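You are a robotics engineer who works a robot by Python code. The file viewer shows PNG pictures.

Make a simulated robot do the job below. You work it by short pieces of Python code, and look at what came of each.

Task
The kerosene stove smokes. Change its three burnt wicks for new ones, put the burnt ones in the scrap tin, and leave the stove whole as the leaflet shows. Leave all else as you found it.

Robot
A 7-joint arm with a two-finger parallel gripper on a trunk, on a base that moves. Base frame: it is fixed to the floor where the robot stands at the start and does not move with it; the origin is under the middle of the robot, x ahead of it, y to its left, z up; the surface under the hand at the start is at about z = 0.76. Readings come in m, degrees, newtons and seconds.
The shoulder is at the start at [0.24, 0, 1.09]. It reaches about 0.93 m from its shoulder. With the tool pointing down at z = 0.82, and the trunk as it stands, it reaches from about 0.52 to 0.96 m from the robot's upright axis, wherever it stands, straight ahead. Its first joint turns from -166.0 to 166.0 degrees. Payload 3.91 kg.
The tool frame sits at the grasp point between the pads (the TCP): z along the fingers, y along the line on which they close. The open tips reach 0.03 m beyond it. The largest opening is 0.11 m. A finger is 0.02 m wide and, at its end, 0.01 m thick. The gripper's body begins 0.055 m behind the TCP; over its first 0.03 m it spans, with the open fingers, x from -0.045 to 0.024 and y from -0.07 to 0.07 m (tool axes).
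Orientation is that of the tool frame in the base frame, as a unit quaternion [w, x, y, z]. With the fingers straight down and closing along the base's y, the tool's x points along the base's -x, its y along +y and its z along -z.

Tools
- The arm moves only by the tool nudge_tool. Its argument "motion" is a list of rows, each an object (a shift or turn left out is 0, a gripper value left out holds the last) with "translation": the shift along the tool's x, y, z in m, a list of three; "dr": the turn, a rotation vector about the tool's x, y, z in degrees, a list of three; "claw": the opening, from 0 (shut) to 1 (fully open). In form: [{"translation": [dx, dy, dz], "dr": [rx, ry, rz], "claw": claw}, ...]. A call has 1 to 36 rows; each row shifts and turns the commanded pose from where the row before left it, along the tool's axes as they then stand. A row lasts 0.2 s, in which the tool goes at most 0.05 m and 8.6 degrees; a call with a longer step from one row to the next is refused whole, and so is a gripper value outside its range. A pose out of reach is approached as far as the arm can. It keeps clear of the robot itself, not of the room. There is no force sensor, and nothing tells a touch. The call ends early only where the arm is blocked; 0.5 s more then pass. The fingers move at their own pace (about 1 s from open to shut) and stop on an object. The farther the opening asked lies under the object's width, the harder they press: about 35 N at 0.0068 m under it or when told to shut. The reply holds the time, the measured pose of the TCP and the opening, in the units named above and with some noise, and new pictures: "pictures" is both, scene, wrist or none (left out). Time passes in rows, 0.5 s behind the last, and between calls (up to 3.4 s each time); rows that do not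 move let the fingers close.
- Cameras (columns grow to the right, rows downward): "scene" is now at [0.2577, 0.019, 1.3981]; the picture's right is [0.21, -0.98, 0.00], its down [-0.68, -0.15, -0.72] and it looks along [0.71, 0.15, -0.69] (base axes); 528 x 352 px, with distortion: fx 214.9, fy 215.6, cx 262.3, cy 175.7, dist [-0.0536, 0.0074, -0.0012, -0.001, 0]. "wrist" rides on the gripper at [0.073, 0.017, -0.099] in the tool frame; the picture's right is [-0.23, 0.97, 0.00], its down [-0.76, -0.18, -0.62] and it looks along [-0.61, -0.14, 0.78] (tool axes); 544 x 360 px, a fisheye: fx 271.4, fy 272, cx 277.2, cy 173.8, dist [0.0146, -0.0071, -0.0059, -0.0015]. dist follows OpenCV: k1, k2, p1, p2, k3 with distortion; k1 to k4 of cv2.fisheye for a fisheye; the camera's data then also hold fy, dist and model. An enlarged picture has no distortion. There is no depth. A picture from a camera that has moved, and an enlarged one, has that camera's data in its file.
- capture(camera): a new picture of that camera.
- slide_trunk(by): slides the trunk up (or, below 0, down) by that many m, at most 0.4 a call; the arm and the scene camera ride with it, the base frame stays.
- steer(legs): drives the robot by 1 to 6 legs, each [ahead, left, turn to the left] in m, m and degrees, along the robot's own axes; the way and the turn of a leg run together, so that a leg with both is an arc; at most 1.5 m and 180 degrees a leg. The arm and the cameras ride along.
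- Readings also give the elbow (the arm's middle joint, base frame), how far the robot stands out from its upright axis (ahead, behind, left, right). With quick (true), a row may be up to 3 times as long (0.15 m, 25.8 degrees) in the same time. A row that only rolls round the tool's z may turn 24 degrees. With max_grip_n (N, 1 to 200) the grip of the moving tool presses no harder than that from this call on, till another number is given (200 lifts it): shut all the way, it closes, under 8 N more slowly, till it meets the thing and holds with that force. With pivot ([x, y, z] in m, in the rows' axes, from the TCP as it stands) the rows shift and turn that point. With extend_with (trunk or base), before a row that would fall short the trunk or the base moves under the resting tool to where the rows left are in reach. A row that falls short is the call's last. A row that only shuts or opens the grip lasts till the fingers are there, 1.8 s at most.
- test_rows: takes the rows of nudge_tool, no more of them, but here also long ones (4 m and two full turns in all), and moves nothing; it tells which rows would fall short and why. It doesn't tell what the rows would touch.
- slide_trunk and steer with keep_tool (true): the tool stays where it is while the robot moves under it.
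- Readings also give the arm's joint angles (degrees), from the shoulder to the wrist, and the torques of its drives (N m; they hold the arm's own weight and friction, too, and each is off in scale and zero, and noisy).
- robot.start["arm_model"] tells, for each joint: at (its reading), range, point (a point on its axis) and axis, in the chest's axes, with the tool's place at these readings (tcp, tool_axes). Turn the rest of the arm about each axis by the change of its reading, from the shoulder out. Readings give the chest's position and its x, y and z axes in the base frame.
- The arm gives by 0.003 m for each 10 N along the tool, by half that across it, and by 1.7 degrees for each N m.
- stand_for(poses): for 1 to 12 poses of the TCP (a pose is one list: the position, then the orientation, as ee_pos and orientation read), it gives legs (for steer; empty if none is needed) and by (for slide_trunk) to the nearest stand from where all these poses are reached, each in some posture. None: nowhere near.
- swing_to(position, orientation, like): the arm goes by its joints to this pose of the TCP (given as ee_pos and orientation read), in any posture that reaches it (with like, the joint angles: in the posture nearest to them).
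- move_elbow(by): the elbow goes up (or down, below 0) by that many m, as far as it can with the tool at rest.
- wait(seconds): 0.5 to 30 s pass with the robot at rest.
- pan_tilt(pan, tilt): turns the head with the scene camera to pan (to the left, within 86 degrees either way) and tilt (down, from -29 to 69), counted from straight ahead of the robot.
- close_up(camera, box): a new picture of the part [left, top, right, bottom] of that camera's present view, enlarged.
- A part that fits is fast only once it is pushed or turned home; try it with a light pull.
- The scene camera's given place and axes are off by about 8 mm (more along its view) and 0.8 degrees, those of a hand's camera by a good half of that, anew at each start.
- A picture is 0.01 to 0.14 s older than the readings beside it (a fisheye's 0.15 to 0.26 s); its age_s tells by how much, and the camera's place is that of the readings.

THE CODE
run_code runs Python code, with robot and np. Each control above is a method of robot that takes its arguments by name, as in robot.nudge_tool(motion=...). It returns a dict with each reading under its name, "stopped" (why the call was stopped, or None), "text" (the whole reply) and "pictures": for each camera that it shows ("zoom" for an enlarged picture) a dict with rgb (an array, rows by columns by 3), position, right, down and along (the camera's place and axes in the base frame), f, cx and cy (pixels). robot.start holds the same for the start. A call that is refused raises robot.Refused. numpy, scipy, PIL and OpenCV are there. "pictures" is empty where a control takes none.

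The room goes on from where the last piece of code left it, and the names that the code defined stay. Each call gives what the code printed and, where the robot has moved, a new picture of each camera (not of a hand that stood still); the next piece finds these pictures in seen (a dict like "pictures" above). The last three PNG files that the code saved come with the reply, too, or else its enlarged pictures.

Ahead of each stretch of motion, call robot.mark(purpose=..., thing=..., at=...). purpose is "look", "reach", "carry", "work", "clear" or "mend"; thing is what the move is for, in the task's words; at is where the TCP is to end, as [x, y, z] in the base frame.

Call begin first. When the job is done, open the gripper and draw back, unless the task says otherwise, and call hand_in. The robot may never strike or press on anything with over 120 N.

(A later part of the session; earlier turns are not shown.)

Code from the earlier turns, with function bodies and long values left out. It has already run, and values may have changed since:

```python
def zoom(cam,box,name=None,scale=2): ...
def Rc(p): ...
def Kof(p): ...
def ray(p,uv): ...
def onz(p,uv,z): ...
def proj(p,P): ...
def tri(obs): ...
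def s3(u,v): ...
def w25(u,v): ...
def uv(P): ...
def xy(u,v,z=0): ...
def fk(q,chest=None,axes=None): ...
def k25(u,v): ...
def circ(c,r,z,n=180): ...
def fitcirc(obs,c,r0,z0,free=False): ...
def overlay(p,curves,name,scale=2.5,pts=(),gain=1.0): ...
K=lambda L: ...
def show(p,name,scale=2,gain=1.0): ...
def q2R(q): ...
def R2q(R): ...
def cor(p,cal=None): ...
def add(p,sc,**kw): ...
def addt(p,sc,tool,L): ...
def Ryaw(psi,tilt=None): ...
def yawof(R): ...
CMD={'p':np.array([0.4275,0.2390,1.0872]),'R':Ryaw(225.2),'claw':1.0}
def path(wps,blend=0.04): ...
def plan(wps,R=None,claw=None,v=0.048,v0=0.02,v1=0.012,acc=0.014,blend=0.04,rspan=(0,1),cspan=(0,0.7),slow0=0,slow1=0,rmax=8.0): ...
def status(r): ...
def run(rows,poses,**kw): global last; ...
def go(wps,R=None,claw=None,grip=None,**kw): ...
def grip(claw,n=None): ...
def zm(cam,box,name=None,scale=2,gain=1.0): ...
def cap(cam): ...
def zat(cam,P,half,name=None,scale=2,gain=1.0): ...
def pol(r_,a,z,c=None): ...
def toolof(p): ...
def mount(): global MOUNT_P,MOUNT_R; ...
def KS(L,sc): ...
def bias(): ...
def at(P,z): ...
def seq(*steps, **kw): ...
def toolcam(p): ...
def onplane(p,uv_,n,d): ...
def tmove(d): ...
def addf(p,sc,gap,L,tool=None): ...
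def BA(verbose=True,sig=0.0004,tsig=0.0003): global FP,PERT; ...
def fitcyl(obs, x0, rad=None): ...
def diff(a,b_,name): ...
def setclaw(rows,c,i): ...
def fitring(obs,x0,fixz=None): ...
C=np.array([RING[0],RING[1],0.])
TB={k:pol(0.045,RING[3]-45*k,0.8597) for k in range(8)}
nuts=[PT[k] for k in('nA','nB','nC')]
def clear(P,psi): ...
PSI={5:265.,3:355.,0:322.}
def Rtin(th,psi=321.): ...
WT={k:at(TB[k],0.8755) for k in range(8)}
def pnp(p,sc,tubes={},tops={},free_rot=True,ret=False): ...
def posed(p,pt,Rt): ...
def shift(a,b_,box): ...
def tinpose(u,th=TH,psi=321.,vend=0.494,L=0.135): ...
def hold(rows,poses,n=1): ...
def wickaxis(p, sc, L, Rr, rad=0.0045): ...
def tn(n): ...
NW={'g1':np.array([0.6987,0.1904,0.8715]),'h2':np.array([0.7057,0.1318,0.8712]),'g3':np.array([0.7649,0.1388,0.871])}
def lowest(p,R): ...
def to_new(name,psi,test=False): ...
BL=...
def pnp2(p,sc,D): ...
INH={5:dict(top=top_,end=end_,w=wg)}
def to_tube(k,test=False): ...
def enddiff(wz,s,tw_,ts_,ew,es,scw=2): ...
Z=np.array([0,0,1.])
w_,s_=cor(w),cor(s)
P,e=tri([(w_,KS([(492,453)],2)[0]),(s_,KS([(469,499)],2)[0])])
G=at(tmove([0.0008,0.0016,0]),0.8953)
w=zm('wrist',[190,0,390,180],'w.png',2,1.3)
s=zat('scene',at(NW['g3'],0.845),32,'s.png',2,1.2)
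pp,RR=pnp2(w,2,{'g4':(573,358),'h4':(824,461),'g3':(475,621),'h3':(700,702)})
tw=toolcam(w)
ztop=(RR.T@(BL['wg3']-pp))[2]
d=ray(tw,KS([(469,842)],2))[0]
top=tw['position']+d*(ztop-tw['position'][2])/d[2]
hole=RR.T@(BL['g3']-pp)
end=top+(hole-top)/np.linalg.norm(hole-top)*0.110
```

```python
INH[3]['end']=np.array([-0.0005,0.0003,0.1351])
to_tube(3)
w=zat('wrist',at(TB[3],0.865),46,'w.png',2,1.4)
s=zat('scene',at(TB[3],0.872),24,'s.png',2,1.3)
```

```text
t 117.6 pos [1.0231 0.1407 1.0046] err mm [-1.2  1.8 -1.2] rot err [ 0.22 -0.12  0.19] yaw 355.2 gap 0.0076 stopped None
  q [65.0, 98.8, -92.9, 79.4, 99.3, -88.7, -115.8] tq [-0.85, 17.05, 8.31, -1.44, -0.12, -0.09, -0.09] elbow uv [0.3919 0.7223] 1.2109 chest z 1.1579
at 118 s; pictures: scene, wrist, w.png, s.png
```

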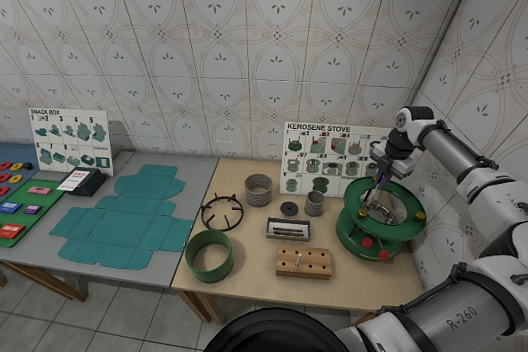

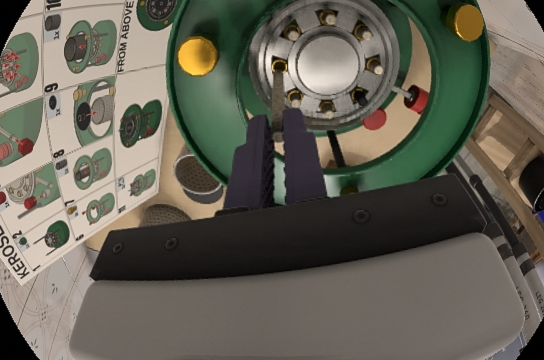

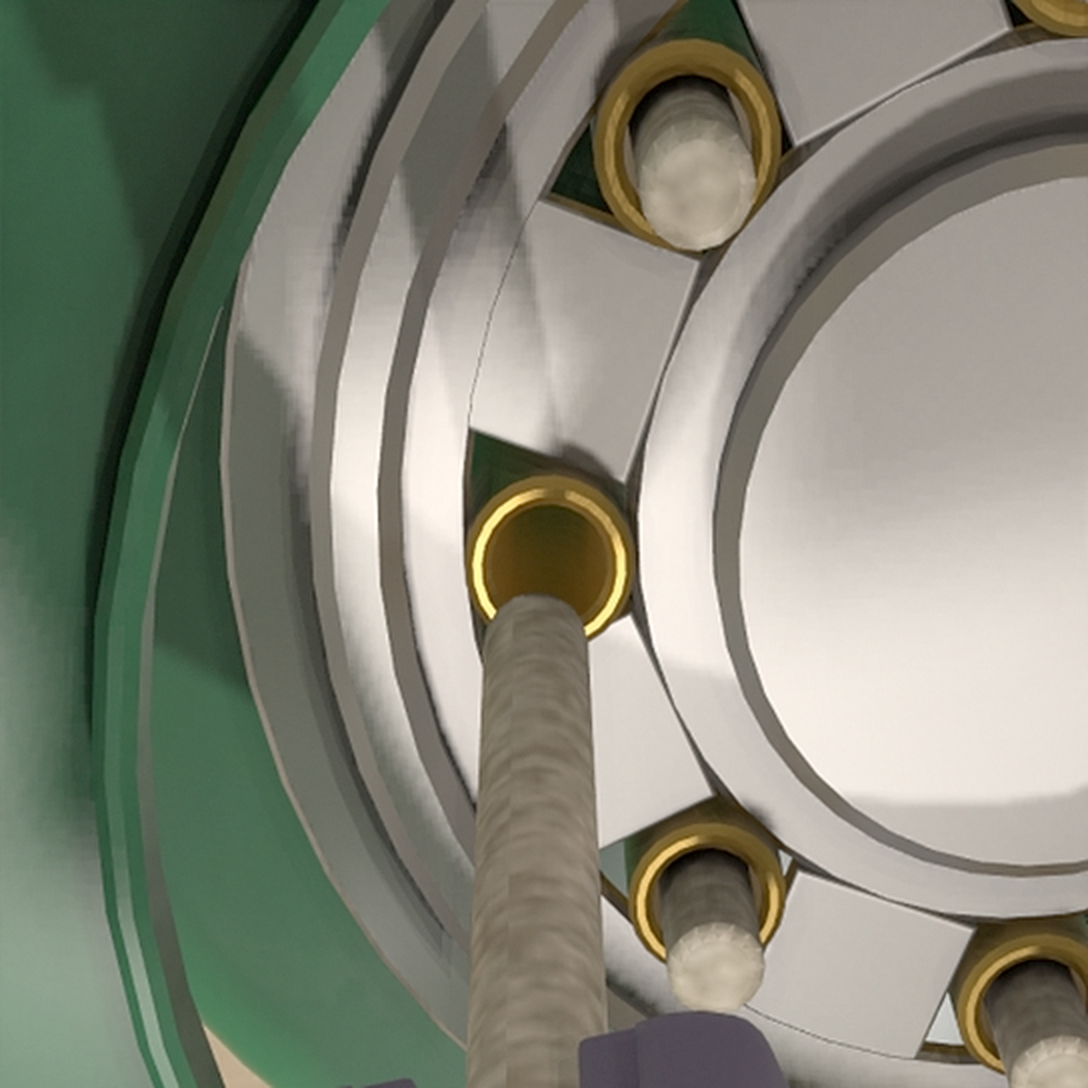

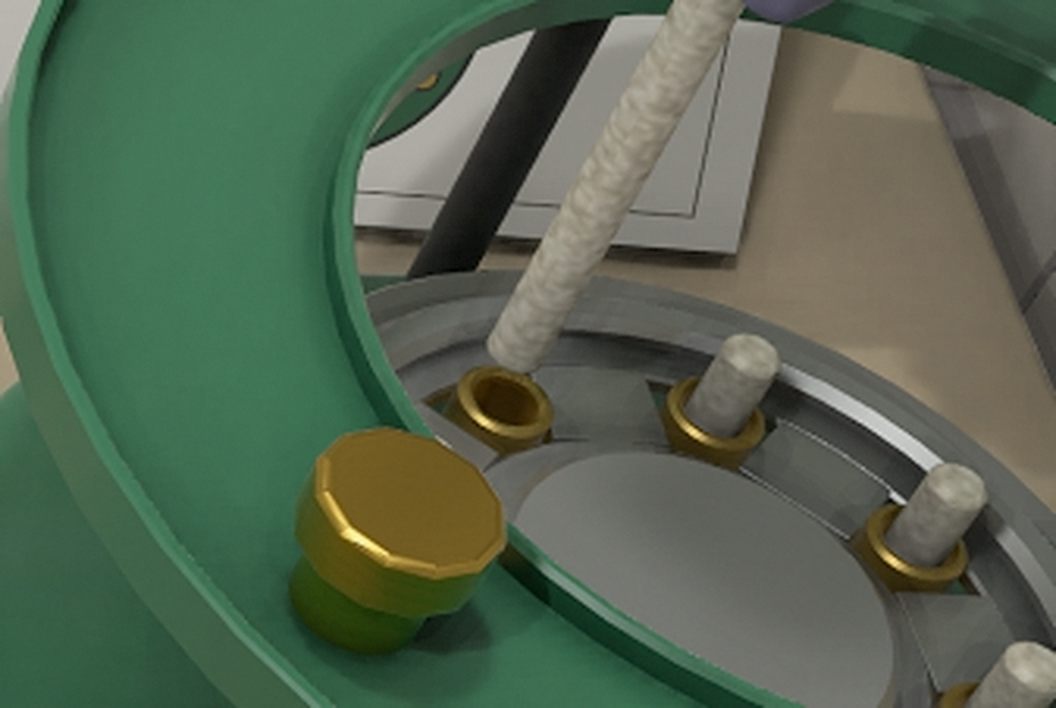

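```python
f25=lambda a:((a[0]+.5)*1.25-.5,(a[1]+.5)*1.25-.5)
d=enddiff(w,s,(550,566),f25((505,403)),(537,643),f25((517,347)))
# wrist only
tw=toolcam(w)
def onzt(px,z,sc=2,p=None):
    t=toolcam(w if p is None else p);d=ray(t,KS([px],sc))[0];return t['position']+d*(z-t['position'][2])/d[2]
print('end',onzt((537,643),0.1351)*1000,'tube',onzt((550,566),CMD['p'][2]+0.0005-0.8597)*1000)
pp,RR=pnp(w,2,{3:(550,566),4:(686,148),2:(707,897)},{4:(697,190),2:(716,968)})
print(RR.T@(TB[3]-pp)*1000)
```

```text
tube [1.0237 0.1379 0.8597] end [1.0219 0.1398 0.8737] [0.35 0.35 0.51 0.51] tube-end in tool mm [ 1.9086  1.8048 14.0355]
end [ -0.9522   0.6081 135.1   ] tube [  1.7394   2.4987 146.6   ]
pnp tool [1.0223 0.1407 1.0063] -cmd [-2.03  1.85  0.53] -camtool [0.76 0.93 2.07] drot [0.   0.07 0.01] res [0.03 0.15 0.1  0.16 0.08]
[  1.7596   2.4894 146.6242]
at 118 s; pictures: none, as the robot has not moved
```

```python
a=tmove([0.0022,0.0018,0.005]);b=tmove([0.0022,0.0018,0.025])
seq(('go',[a],None,None,dict(v0=0.006,v1=0.004)),('go',[b],None,None,dict(v0=0.005,v=0.006,v1=0.006)),('hold',1))
w=zat('wrist',at(TB[3],0.868),46,'w.png',2,1.4)
s=zat('scene',at(TB[3],0.872),24,'s.png',2,1.3)
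```

```text
t 119.0 pos [1.0248 0.1382 0.9816] err mm [-1.5  1.3  0.8] rot err [ 0.34 -0.13  0.19] yaw 355.2 gap 0.0076 stopped None
  q [65.2, 96.7, -93.8, 79.4, 97.4, -87.3, -116.1] tq [0.24, 17.21, 7.77, -0.85, -0.15, -0.19, -0.09] elbow uv [0.3915 0.7248] 1.1987 chest z 1.1579
at 119 s; pictures: scene, wrist, w.png, s.png
```

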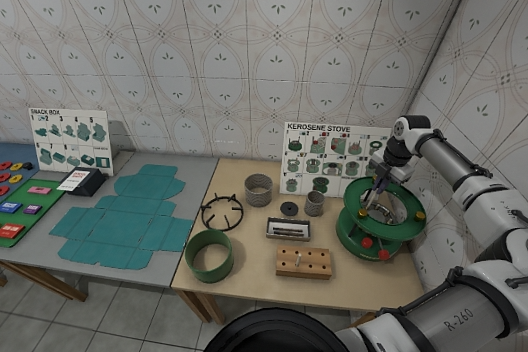

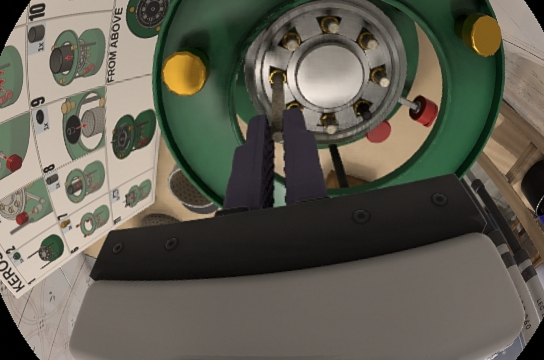

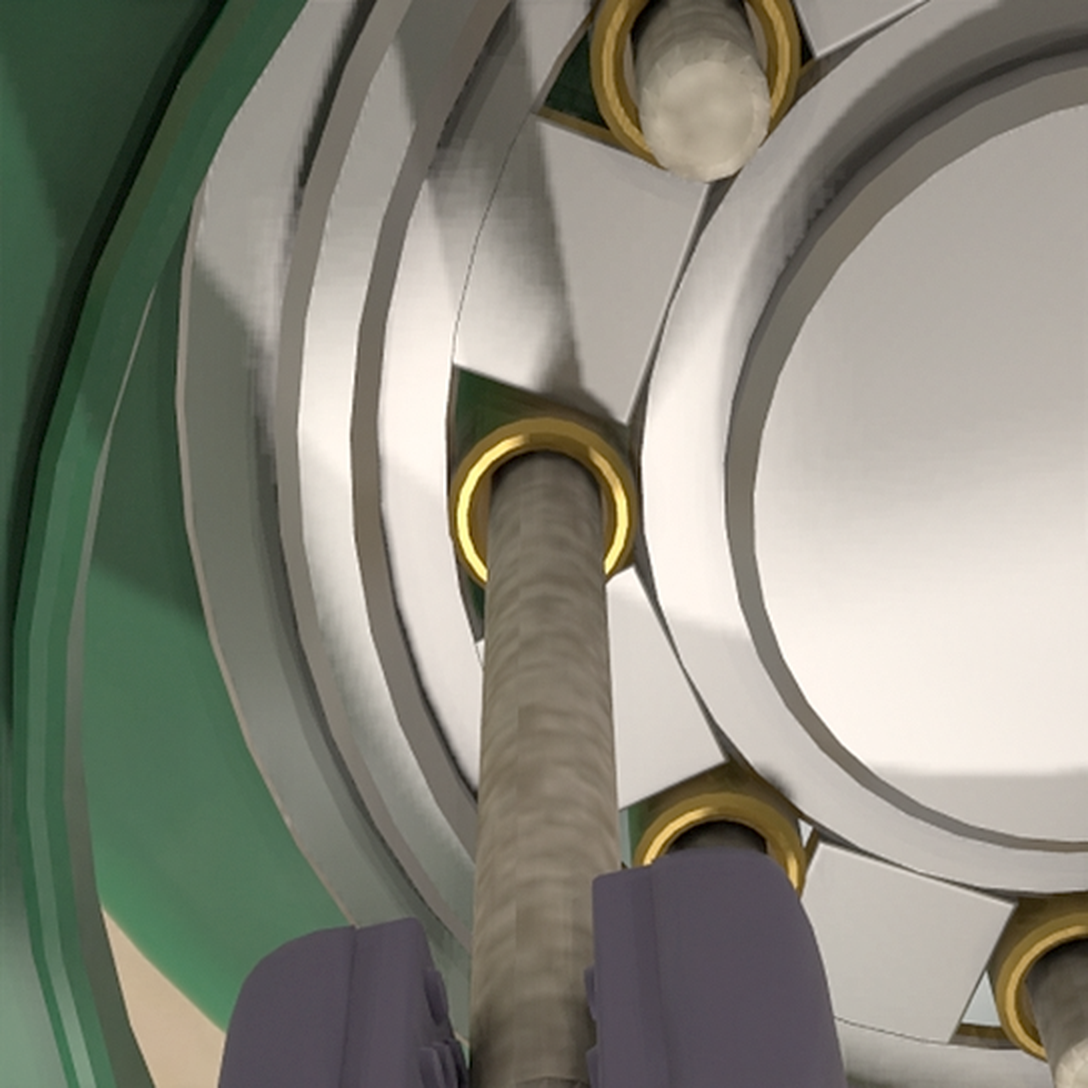

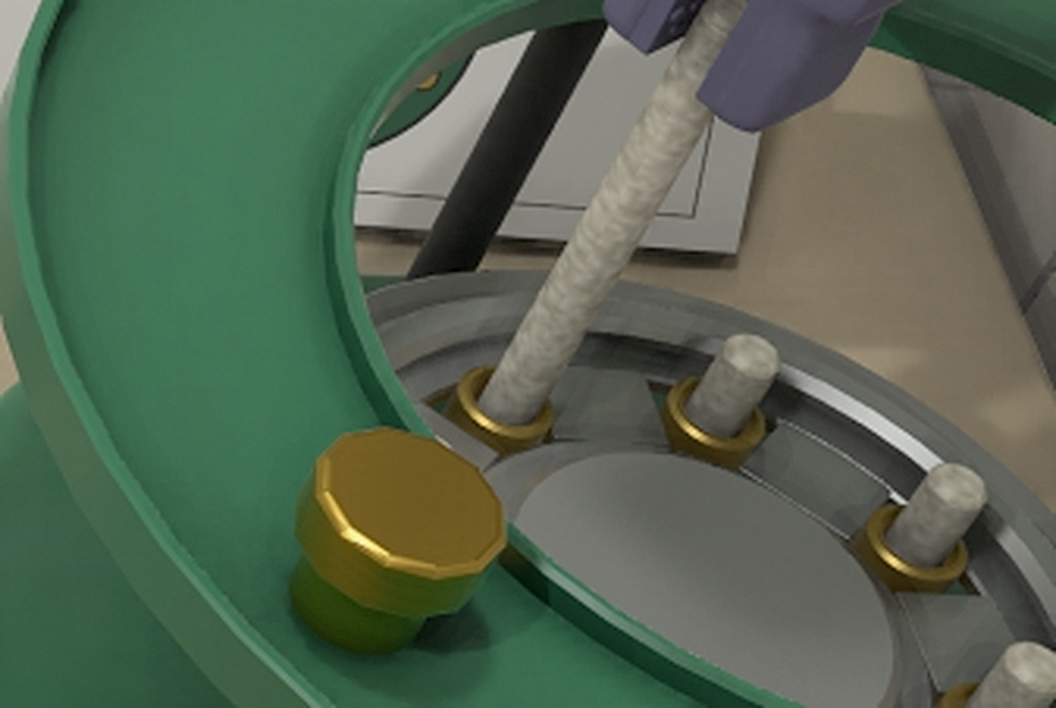

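```python
G=np.array([1.0260,0.1374,0.8988])
robot.mark(purpose='work',thing='new wick',at=[float(x) for x in G])
seq(('go',[G],None,None,dict(v0=0.01,v=0.016,v1=0.003,acc=0.004)),('hold',2))
w=zm('wrist',[220,40,400,200],'w.png',2,1.5)
s=zat('scene',at(TB[3],0.88),24,'s.png',2,1.5)
```

```text
t 120.8 pos [1.0265 0.1375 0.8989] err mm [0.5 0.1 0.1] rot err [ 0.22 -0.12  0.19] yaw 355.2 gap 0.0076 stopped None
  q [64.6, 90.8, -99.2, 78.9, 92.7, -81.0, -115.8] tq [-0.09, 16.85, 7.65, -0.2, -0.1, -0.23, -0.1] elbow uv [0.3933 0.7272] 1.1576 chest z 1.1584
at 121 s; pictures: scene, wrist, w.png, s.png
```

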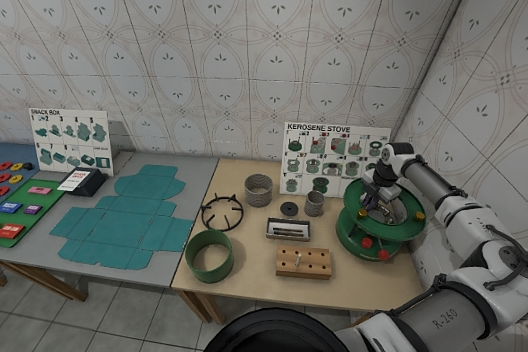

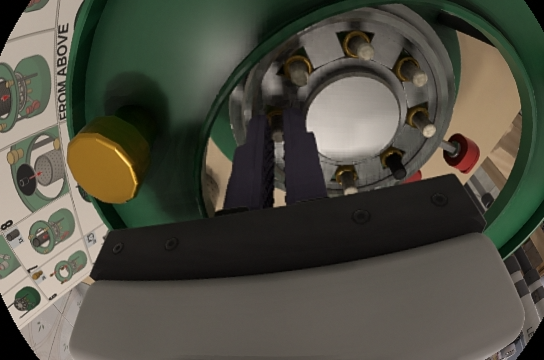

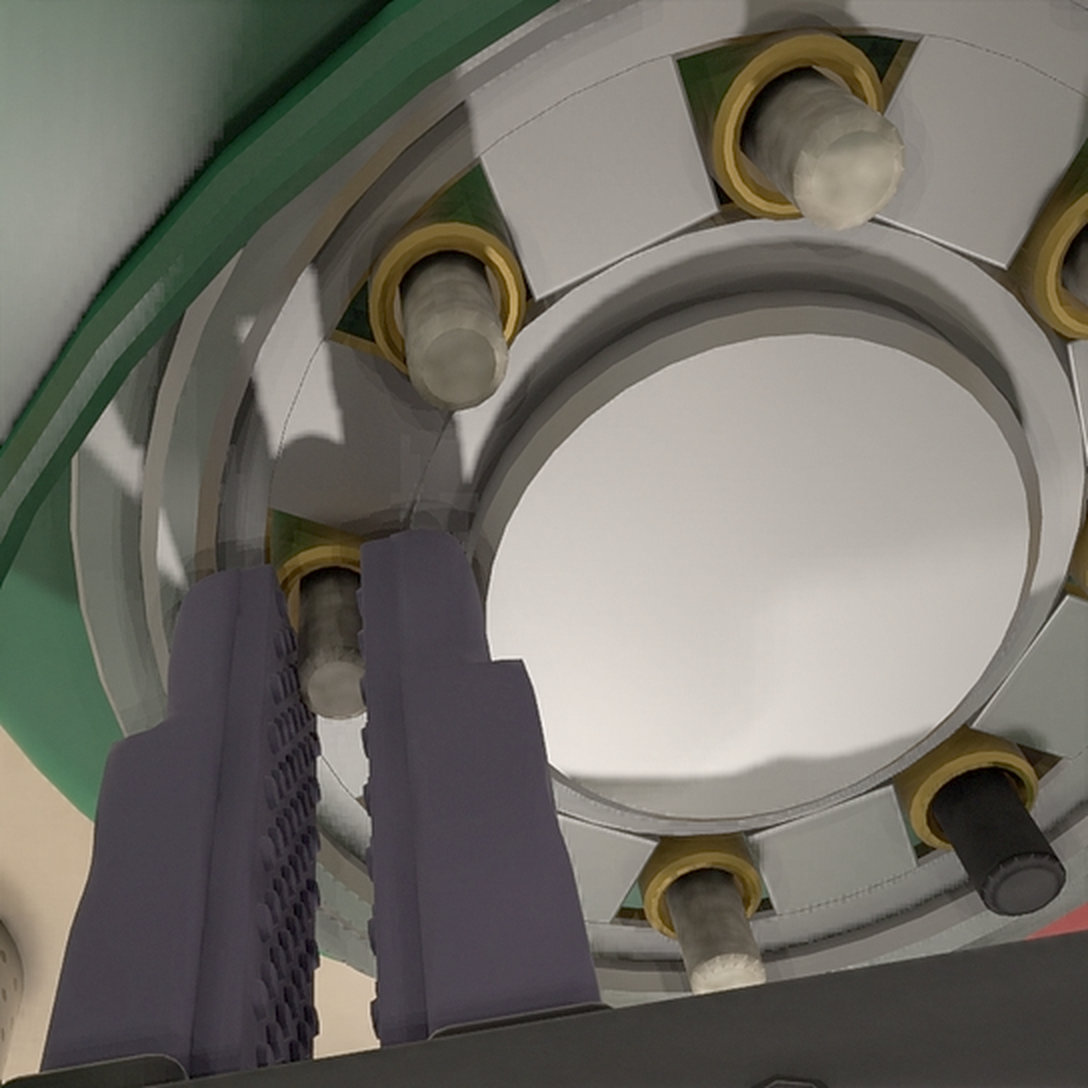

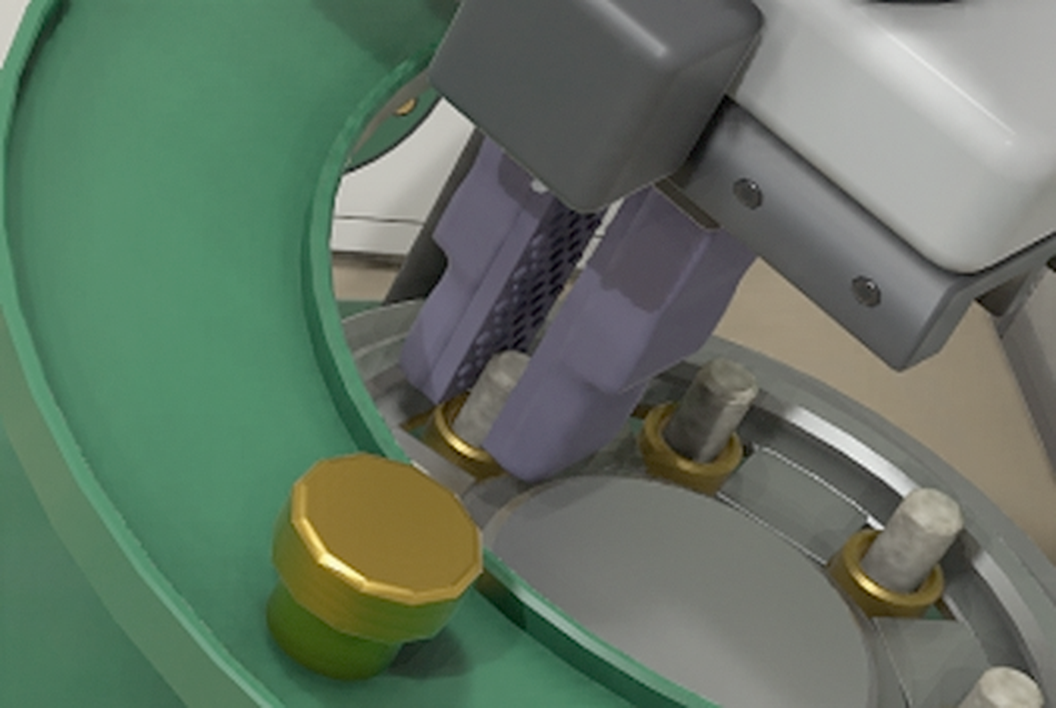

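```python
robot.mark(purpose='clear',thing='new wick',at=[float(x) for x in at(CMD['p'],0.93)])
grip(0.015/0.11)
p0=CMD['p'].copy();H=at(TB[0],0.925)
rows,poses=plan([at(p0,0.935),at(H,0.935),H],Ryaw(PSI[0]),blend=[0.012,0.008],v0=0.012,v1=0.006,rspan=(0.2,0.9),v=0.025)
print(len(rows),robot.test_rows(motion=rows)['text'])
robot.mark(purpose='reach',thing='burnt wick',at=[float(x) for x in at(H,0.9)])
run(*hold(rows,poses))
w=zm('wrist',[130,0,390,200],'w.png',2,1.3)
s=zat('scene',at(C,0.88),36,'s.png',2,1.3)
```

```text
t 121.4 pos [1.0246 0.1379 0.8985] err mm [-1.4  0.5 -0.3] rot err [ 0.34 -0.13  0.19] yaw 355.2 gap 0.015 stopped None
  q [64.6, 90.7, -99.2, 78.9, 92.7, -80.9, -115.8] tq [-0.79, 17.82, 7.86, -0.14, -0.09, -0.16, -0.04] elbow uv [0.3964 0.7261] 1.1564 chest z 1.1583
7 every row is in reach
t 123.5 pos [0.974  0.0728 0.9253] err mm [-0.   0.8  0.3] rot err [-0.04 -0.11  0.08] yaw 322.1 gap 0.015 stopped None
  q [78.1, 95.0, -98.1, 97.0, 93.9, -81.4, -78.6] tq [-0.35, 15.83, 8.73, -0.4, -0.01, -0.26, -0.06] elbow uv [0.3138 0.7505] 1.1833 chest z 1.1539
at 124 s; pictures: scene, wrist, w.png, s.png
```

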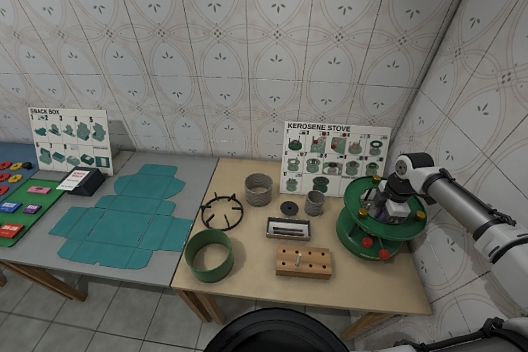

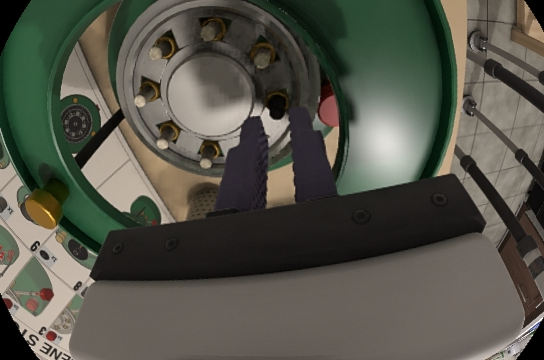

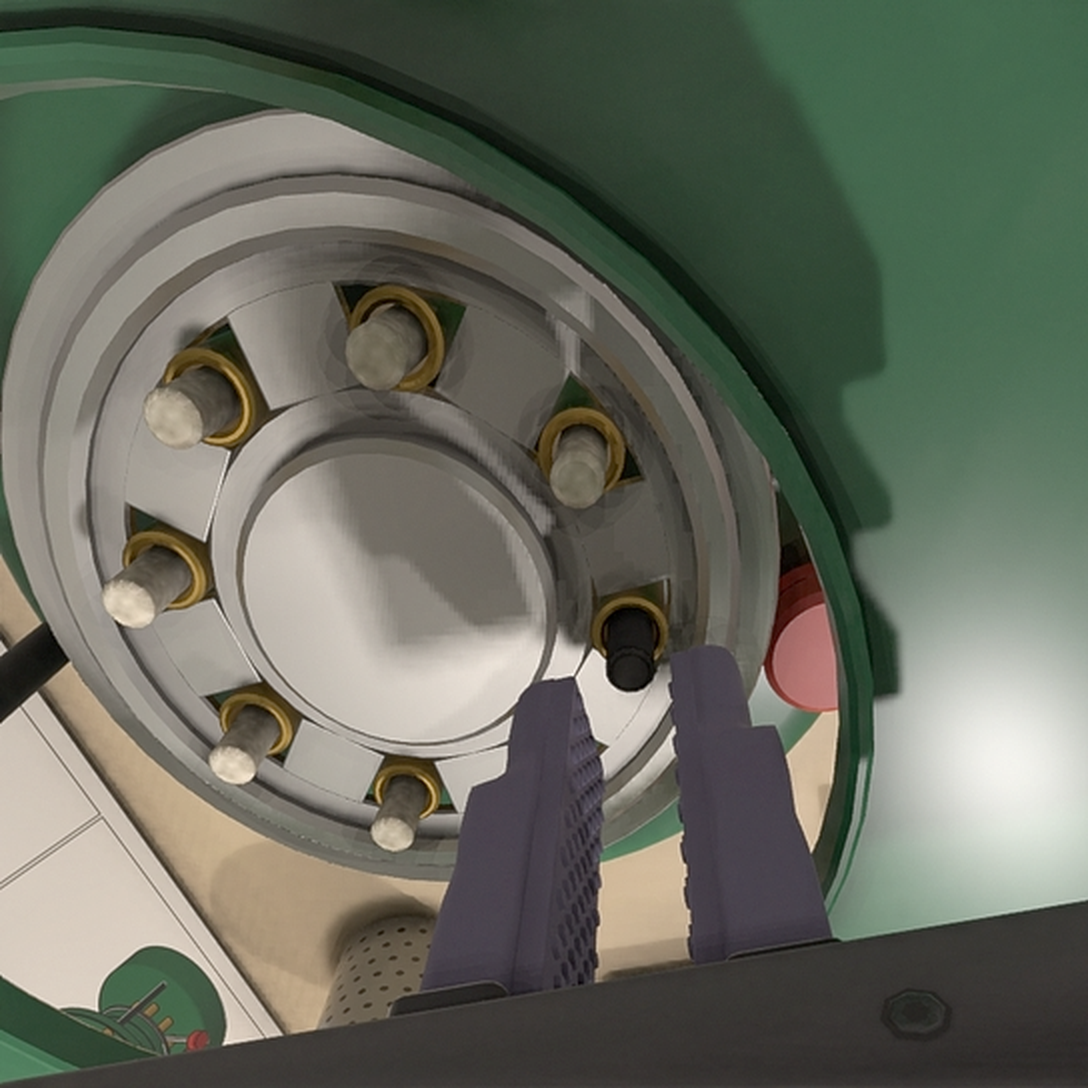

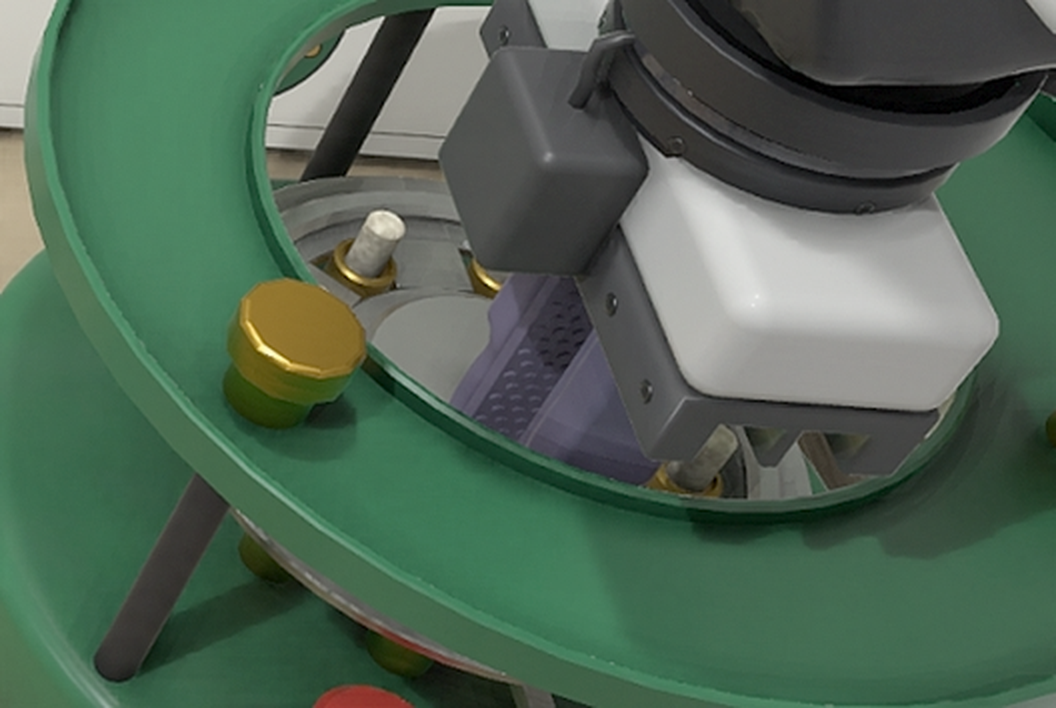

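```python
pp,RR=pnp(w,2,{0:(630,630),7:(582,451),6:(396,339),5:(208,397),4:(165,571),3:(257,726),2:(406,790)},{0:(629,668),7:(577,481),6:(377,358),5:(174,417),4:(129,603),3:(232,764),2:(393,832)})
print('wick in tool mm',RR.T@(WT[0]-pp)*1000, onzt((629,668),(RR.T@(WT[0]-pp))[2])*1000)
w_,s_=cor(w),cor(s)
P,e=tri([(w_,KS([(232,764)],2)[0]),(s_,KS([(385,226)],2)[0])]);print(P,e)
# clearance of the gripper body to the nuts at the grasp
R=CMD['R'];G=at(TB[0],0.9)
for n in nuts: print(np.round(R.T@(at(n,0.951)-G)*1000,1))
```

```text
pnp tool [0.9729 0.0724 0.9256] -cmd [-1.08  0.37  0.57] -camtool [ 0.21 -0.34 -0.28] drot [-0.01  0.2  -0.12] res [0.27 0.4  0.17 0.3  0.08 0.48 0.35 0.33 0.37 0.24 0.43 0.04 0.3  0.08]
wick in tool mm [ 1.2023 -0.4527 50.0635] [ 1.0101 -0.7447 50.0635]
[1.0231 0.1387 0.8756] [0.0006708080630112265, 0.0006708080630111218]
[-69.5   9.9 -51. ]
[  13.7 -142.2  -51. ]
[104.   6. -51.]
at 124 s; pictures: none, as the robot has not moved
```

```python
G=at(tmove([0.0006,-0.0008,0]),0.9)
seq(('go',[at(G,0.915),G],None,None,dict(v0=0.012,v1=0.005,blend=0.005)),('hold',1))
grip(0,25)
w=zm('wrist',[170,20,350,200],'w.png',2,1.5)
PTn,RTn=tinpose(0.7085)
p0=CMD['p'].copy()
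wps=[at(p0,1.125),at(p0+(PTn-p0)*0.55,1.10),at(PTn,0.96),PTn+Z*0.012]
rows,poses=plan(wps,RTn,blend=[0.03,0.08,0.05],v0=0.016,slow0=0.06,v1=0.01,rspan=(0.33,0.93))
print(len(rows),robot.test_rows(motion=rows)['text'])
e=np.array([-0.0005,0,0.135])
for p,R_ in poses:
    E=p+R_@e;q=lowest(p,R_)
    print(np.round(np.r_[uv(p),p[2]],3),'end',np.round(np.r_[uv(E),E[2]],3),'rC',round(np.hypot(*(E-C)[:2]),3),'nut',round(min(np.hypot(*(E-n)[:2]) for n in nuts),3),'low',round(q[:,2].min(),3))
```

```text
t 124.3 pos [0.9744 0.0741 0.899 ] err mm [-0.6  1.8 -1. ] rot err [-0.04 -0.11  0.08] yaw 322.1 gap 0.015 stopped None
  q [77.5, 92.7, -99.8, 96.1, 91.6, -80.0, -78.6] tq [-0.56, 15.55, 8.35, -0.16, -0.08, -0.15, -0.11] elbow uv [0.3185 0.7556] 1.1651 chest z 1.1539
t 126.1 pos [0.9744 0.0734 0.9001] err mm [-0.6  1.1  0.1] rot err [-0.14  0.29  0.08] yaw 322.1 gap 0.0077 stopped None
  q [77.5, 92.5, -99.7, 96.0, 91.7, -80.3, -78.7] tq [-1.01, 15.97, 9.3, -0.54, -0.32, 0.51, -0.08] elbow uv [0.3185 0.7556] 1.1651 chest z 1.1539
19 every row is in reach
[0.67  0.712 0.916] end [0.67  0.712 0.781] rC 0.044 nut 0.07 low 0.882
[0.67  0.712 0.932] end [0.67  0.712 0.797] rC 0.044 nut 0.07 low 0.898
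[0.67  0.712 0.948] end [0.67  0.712 0.813] rC 0.044 nut 0.07 low 0.914
[0.67  0.712 0.964] end [0.67  0.712 0.829] rC 0.044 nut 0.07 low 0.93
[0.67  0.712 0.99 ] end [0.67  0.712 0.855] rC 0.044 nut 0.07 low 0.956
[0.67  0.712 1.03 ] end [0.67  0.712 0.895] rC 0.044 nut 0.07 low 0.996
[0.67  0.712 1.077] end [0.67  0.712 0.942] rC 0.044 nut 0.07 low 1.044
[0.671 0.699 1.12 ] end [0.671 0.699 0.985] rC 0.049 nut 0.058 low 1.086
[0.677 0.653 1.117] end [0.677 0.666 0.982] rC 0.07 nut 0.03 low 1.082
[0.682 0.606 1.11 ] end [0.682 0.634 0.978] rC 0.098 nut 0.026 low 1.075
[0.688 0.56  1.099] end [0.688 0.602 0.97 ] rC 0.127 nut 0.05 low 1.064
[0.693 0.518 1.079] end [0.693 0.573 0.956] rC 0.155 nut 0.077 low 1.044
[0.697 0.48  1.051] end [0.697 0.548 0.935] rC 0.179 nut 0.102 low 1.017
[0.701 0.445 1.018] end [0.701 0.526 0.91 ] rC 0.201 nut 0.124 low 0.986
[0.705 0.411 0.985] end [0.705 0.503 0.887] rC 0.224 nut 0.147 low 0.954
[0.708 0.388 0.944] end [0.708 0.491 0.856] rC 0.236 nut 0.16 low 0.915
[0.709 0.383 0.902] end [0.709 0.494 0.824] rC 0.234 nut 0.157 low 0.874
[0.709 0.383 0.872] end [0.709 0.494 0.794] rC 0.234 nut 0.157 low 0.844
[0.709 0.383 0.856] end [0.709 0.494 0.778] rC 0.234 nut 0.157 low 0.829
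at 126 s; pictures: scene, wrist, w.png
```

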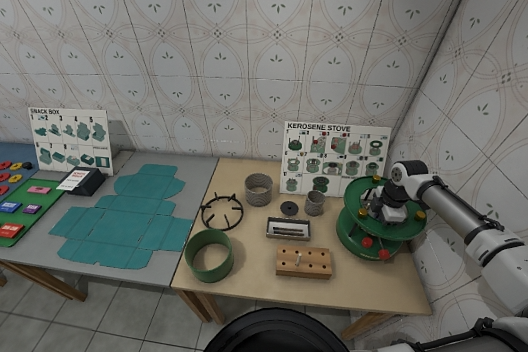

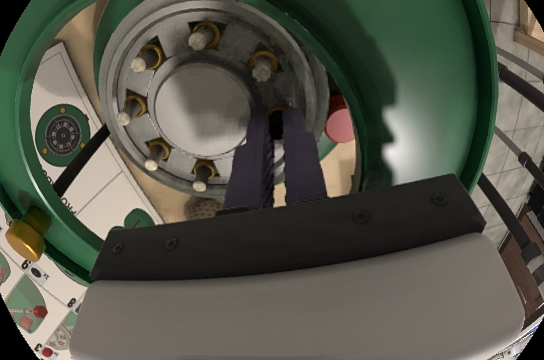

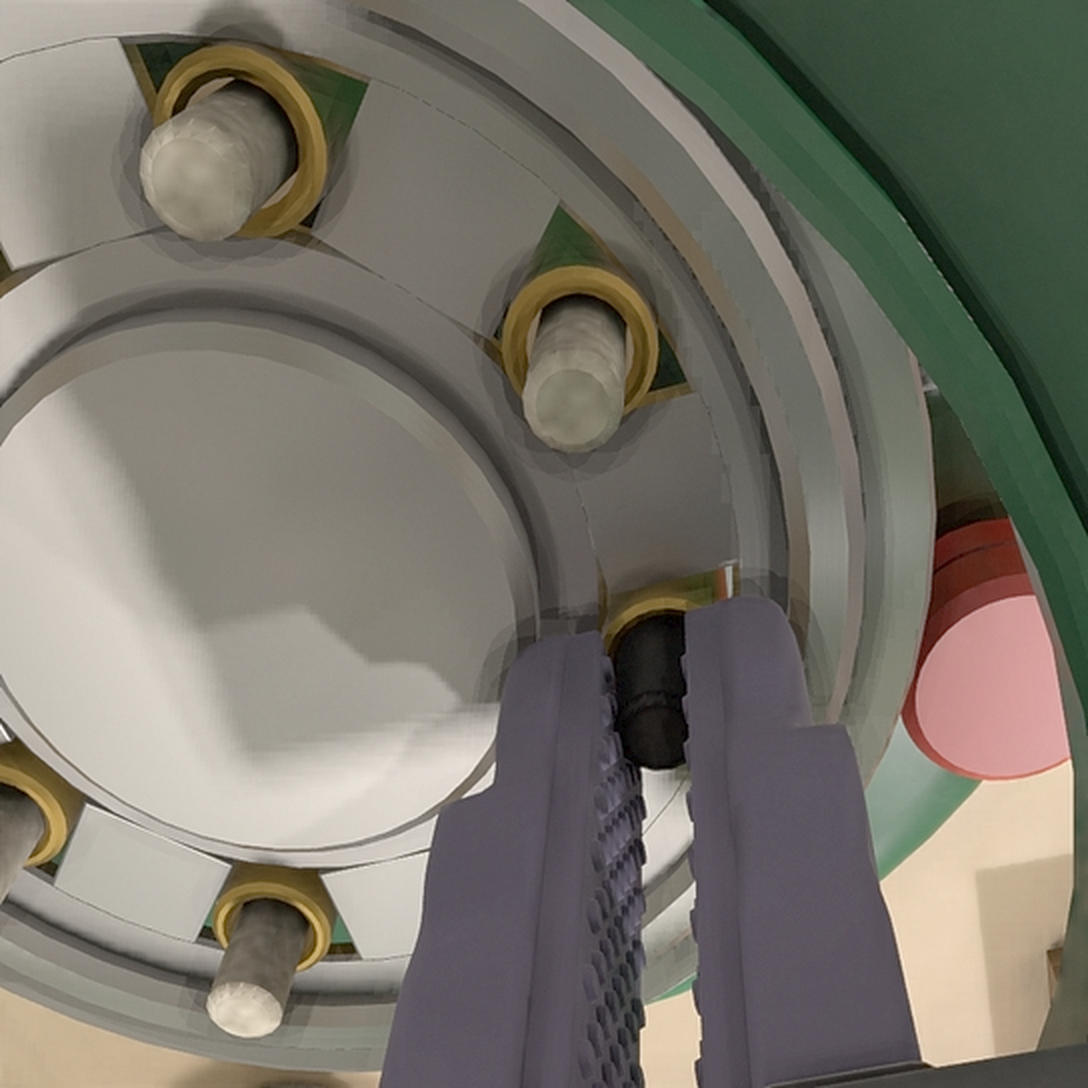

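```python
p1=tmove([0,0.0008,0])
wps=[at(p1,0.91),at(p1,1.125),at(p1+(PTn-p1)*0.55,1.10),at(PTn,0.96),PTn+Z*0.012]
rows,poses=plan(wps,RTn,blend=[0.004,0.03,0.08,0.05],v0=0.016,slow0=0.06,v1=0.01,rspan=(0.33,0.93))
robot.mark(purpose='carry',thing='burnt wick',at=[float(x) for x in PTn])
run(*hold(rows,poses))
s=zat('scene',xy(0.70,0.40,0.81),50,'s.png',2,1.2)
w=zm('wrist',[170,0,400,200],'w.png',1.5,1.2)
```

```text
t 130.4 pos [0.7441 0.3097 0.8576] err mm [0.3 0.4 1.7] rot err [ 0.28  0.3  -0.06] yaw 320.9 gap 0.0077 stopped None
  q [12.6, 98.4, -125.8, 96.2, 81.6, -106.8, -14.1] tq [-0.3, 16.27, 6.07, -1.43, -0.31, -1.02, -0.12] elbow uv [0.5922 0.4864] 1.189 chest z 1.1527
at 130 s; pictures: scene, wrist, s.png, w.png
```

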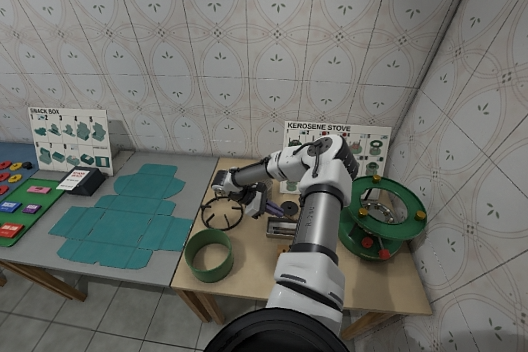

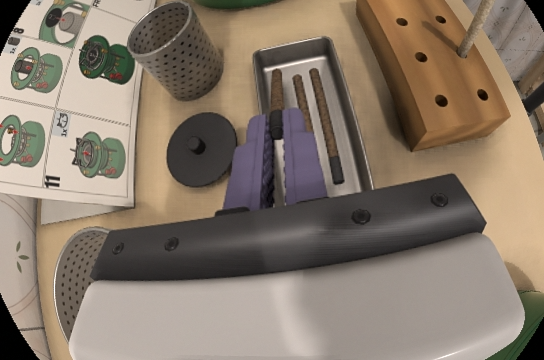

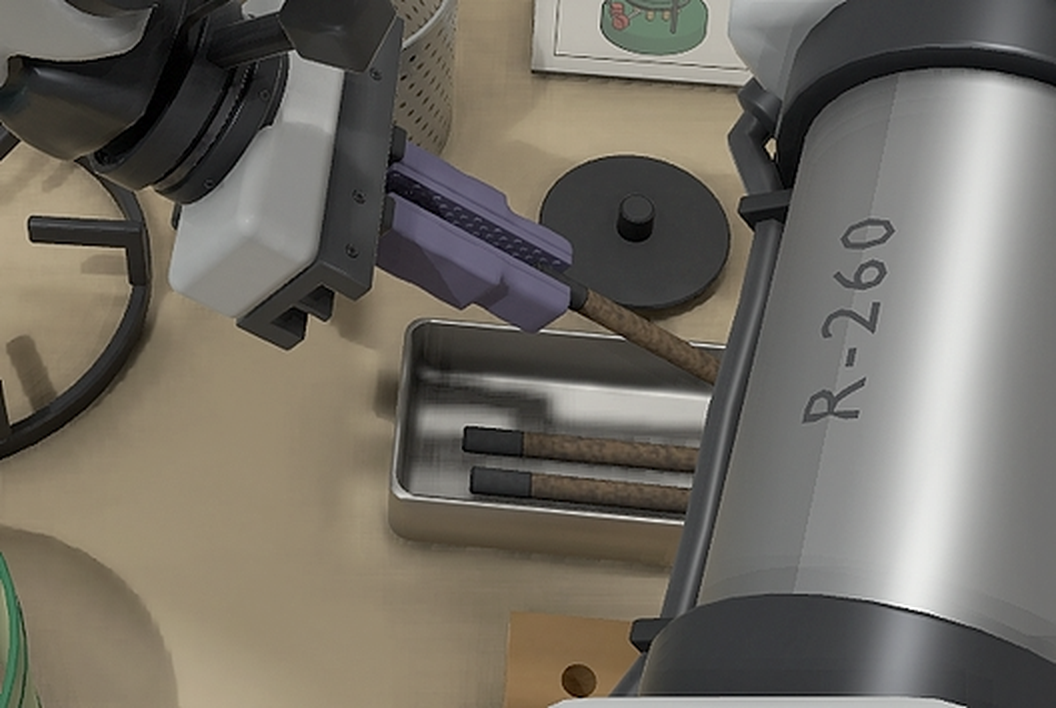

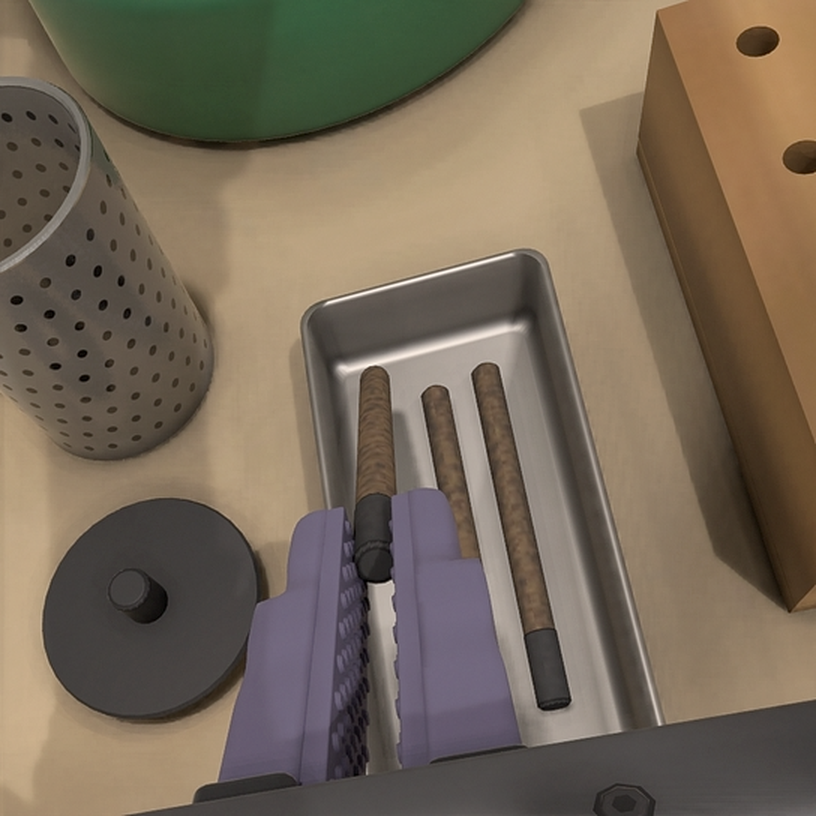

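```python
PTn,_=tinpose(0.7068);PTn=PTn-Z*0.001
seq(('go',[PTn],None,None,dict(v0=0.008,v1=0.005)),('hold',1))
robot.mark(purpose='clear',thing='burnt wick',at=[float(x) for x in PTn])
grip(0.017/0.11)
w=zm('wrist',[170,0,400,200],'w.png',1.5,1.2)
to_new('h2',PSI[0],test=True)
```

```text
t 131.2 pos [0.7428 0.3085 0.8435] err mm [0.  0.5 0.6] rot err [ 0.28  0.3  -0.06] yaw 320.9 gap 0.0077 stopped None
  q [12.2, 96.8, -126.5, 95.4, 80.6, -106.3, -13.6] tq [-0.02, 15.94, 5.98, -0.67, -0.33, -1.07, -0.04] elbow uv [0.5928 0.4834] 1.1769 chest z 1.1527
t 131.9 pos [0.7428 0.3084 0.8435] err mm [0.  0.4 0.6] rot err [ 0.28  0.3  -0.06] yaw 320.9 gap 0.0168 stopped None
  q [12.3, 96.8, -126.5, 95.4, 80.6, -106.3, -13.6] tq [-0.69, 16.36, 5.66, -0.61, -0.24, -1.14, -0.08] elbow uv [0.5928 0.4834] 1.1769 chest z 1.1527
10 every row is in reach
[0.707 0.383 0.867 0.839 9.   ]
[0.707 0.383 0.9   0.869 9.   ]
[0.699 0.387 0.931 0.898 9.   ]
[0.675 0.4   0.945 0.911 0.969]
[0.646 0.415 0.947 0.912 0.979]
[0.617 0.43  0.948 0.913 0.913]
[0.588 0.444 0.949 0.914 0.914]
[0.559 0.459 0.948 0.914 0.914]
[0.547 0.465 0.929 0.895 0.895]
[0.547 0.465 0.917 0.884 0.884]
at 132 s; pictures: scene, wrist, w.png
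```

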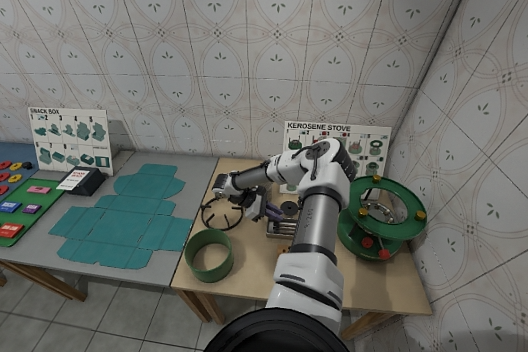

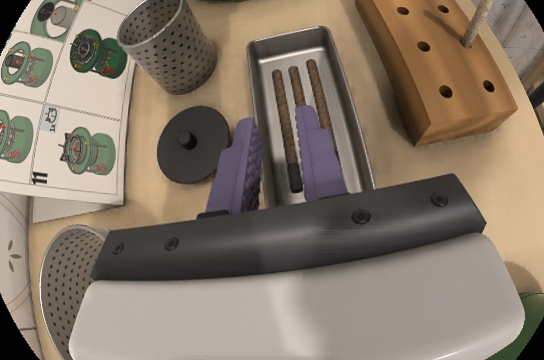

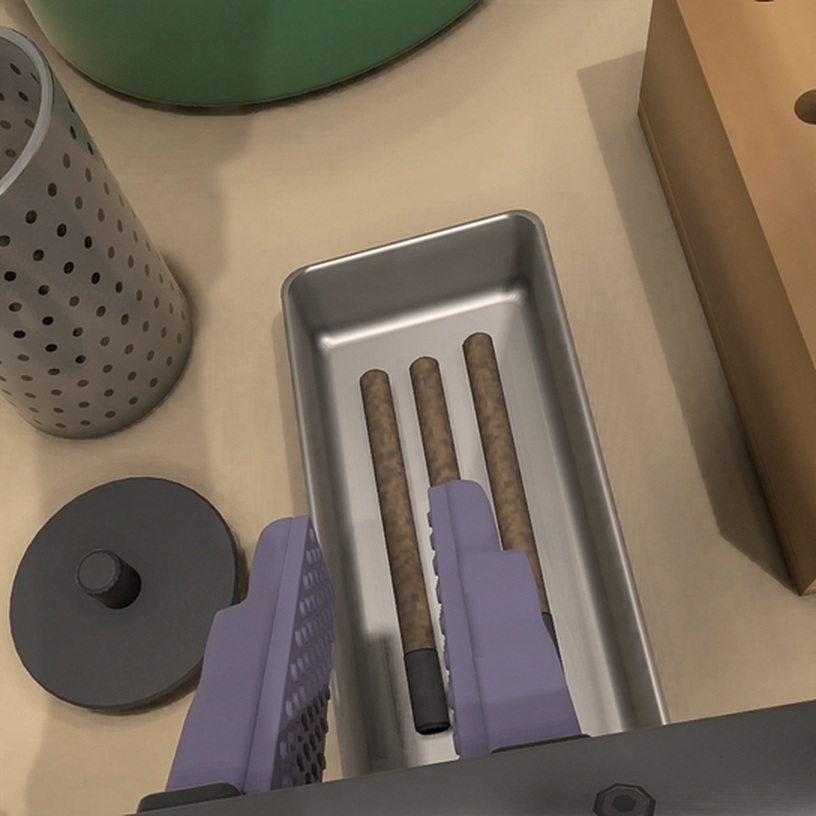

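```python
to_new('h2',PSI[0])
w=zm('wrist',[150,0,430,220],'w.png',2,1.2)
s=zat('scene',at(NW['h2'],0.85),32,'s.png',2,1.2)
```

```text
t 134.3 pos [0.7044 0.1317 0.9158] err mm [-1.3 -0.1 -1.2] rot err [ 0.36 -0.   -0.07] yaw 321.9 gap 0.0168 stopped None
  q [74.4, 99.8, -101.3, 139.6, 87.7, -75.0, -32.3] tq [-0.85, 10.9, 6.36, 0.23, -0.06, -0.28, 0.0] elbow uv [0.3382 0.7451] 1.2131 chest z 1.1606
at 134 s; pictures: scene, wrist, w.png, s.png
```

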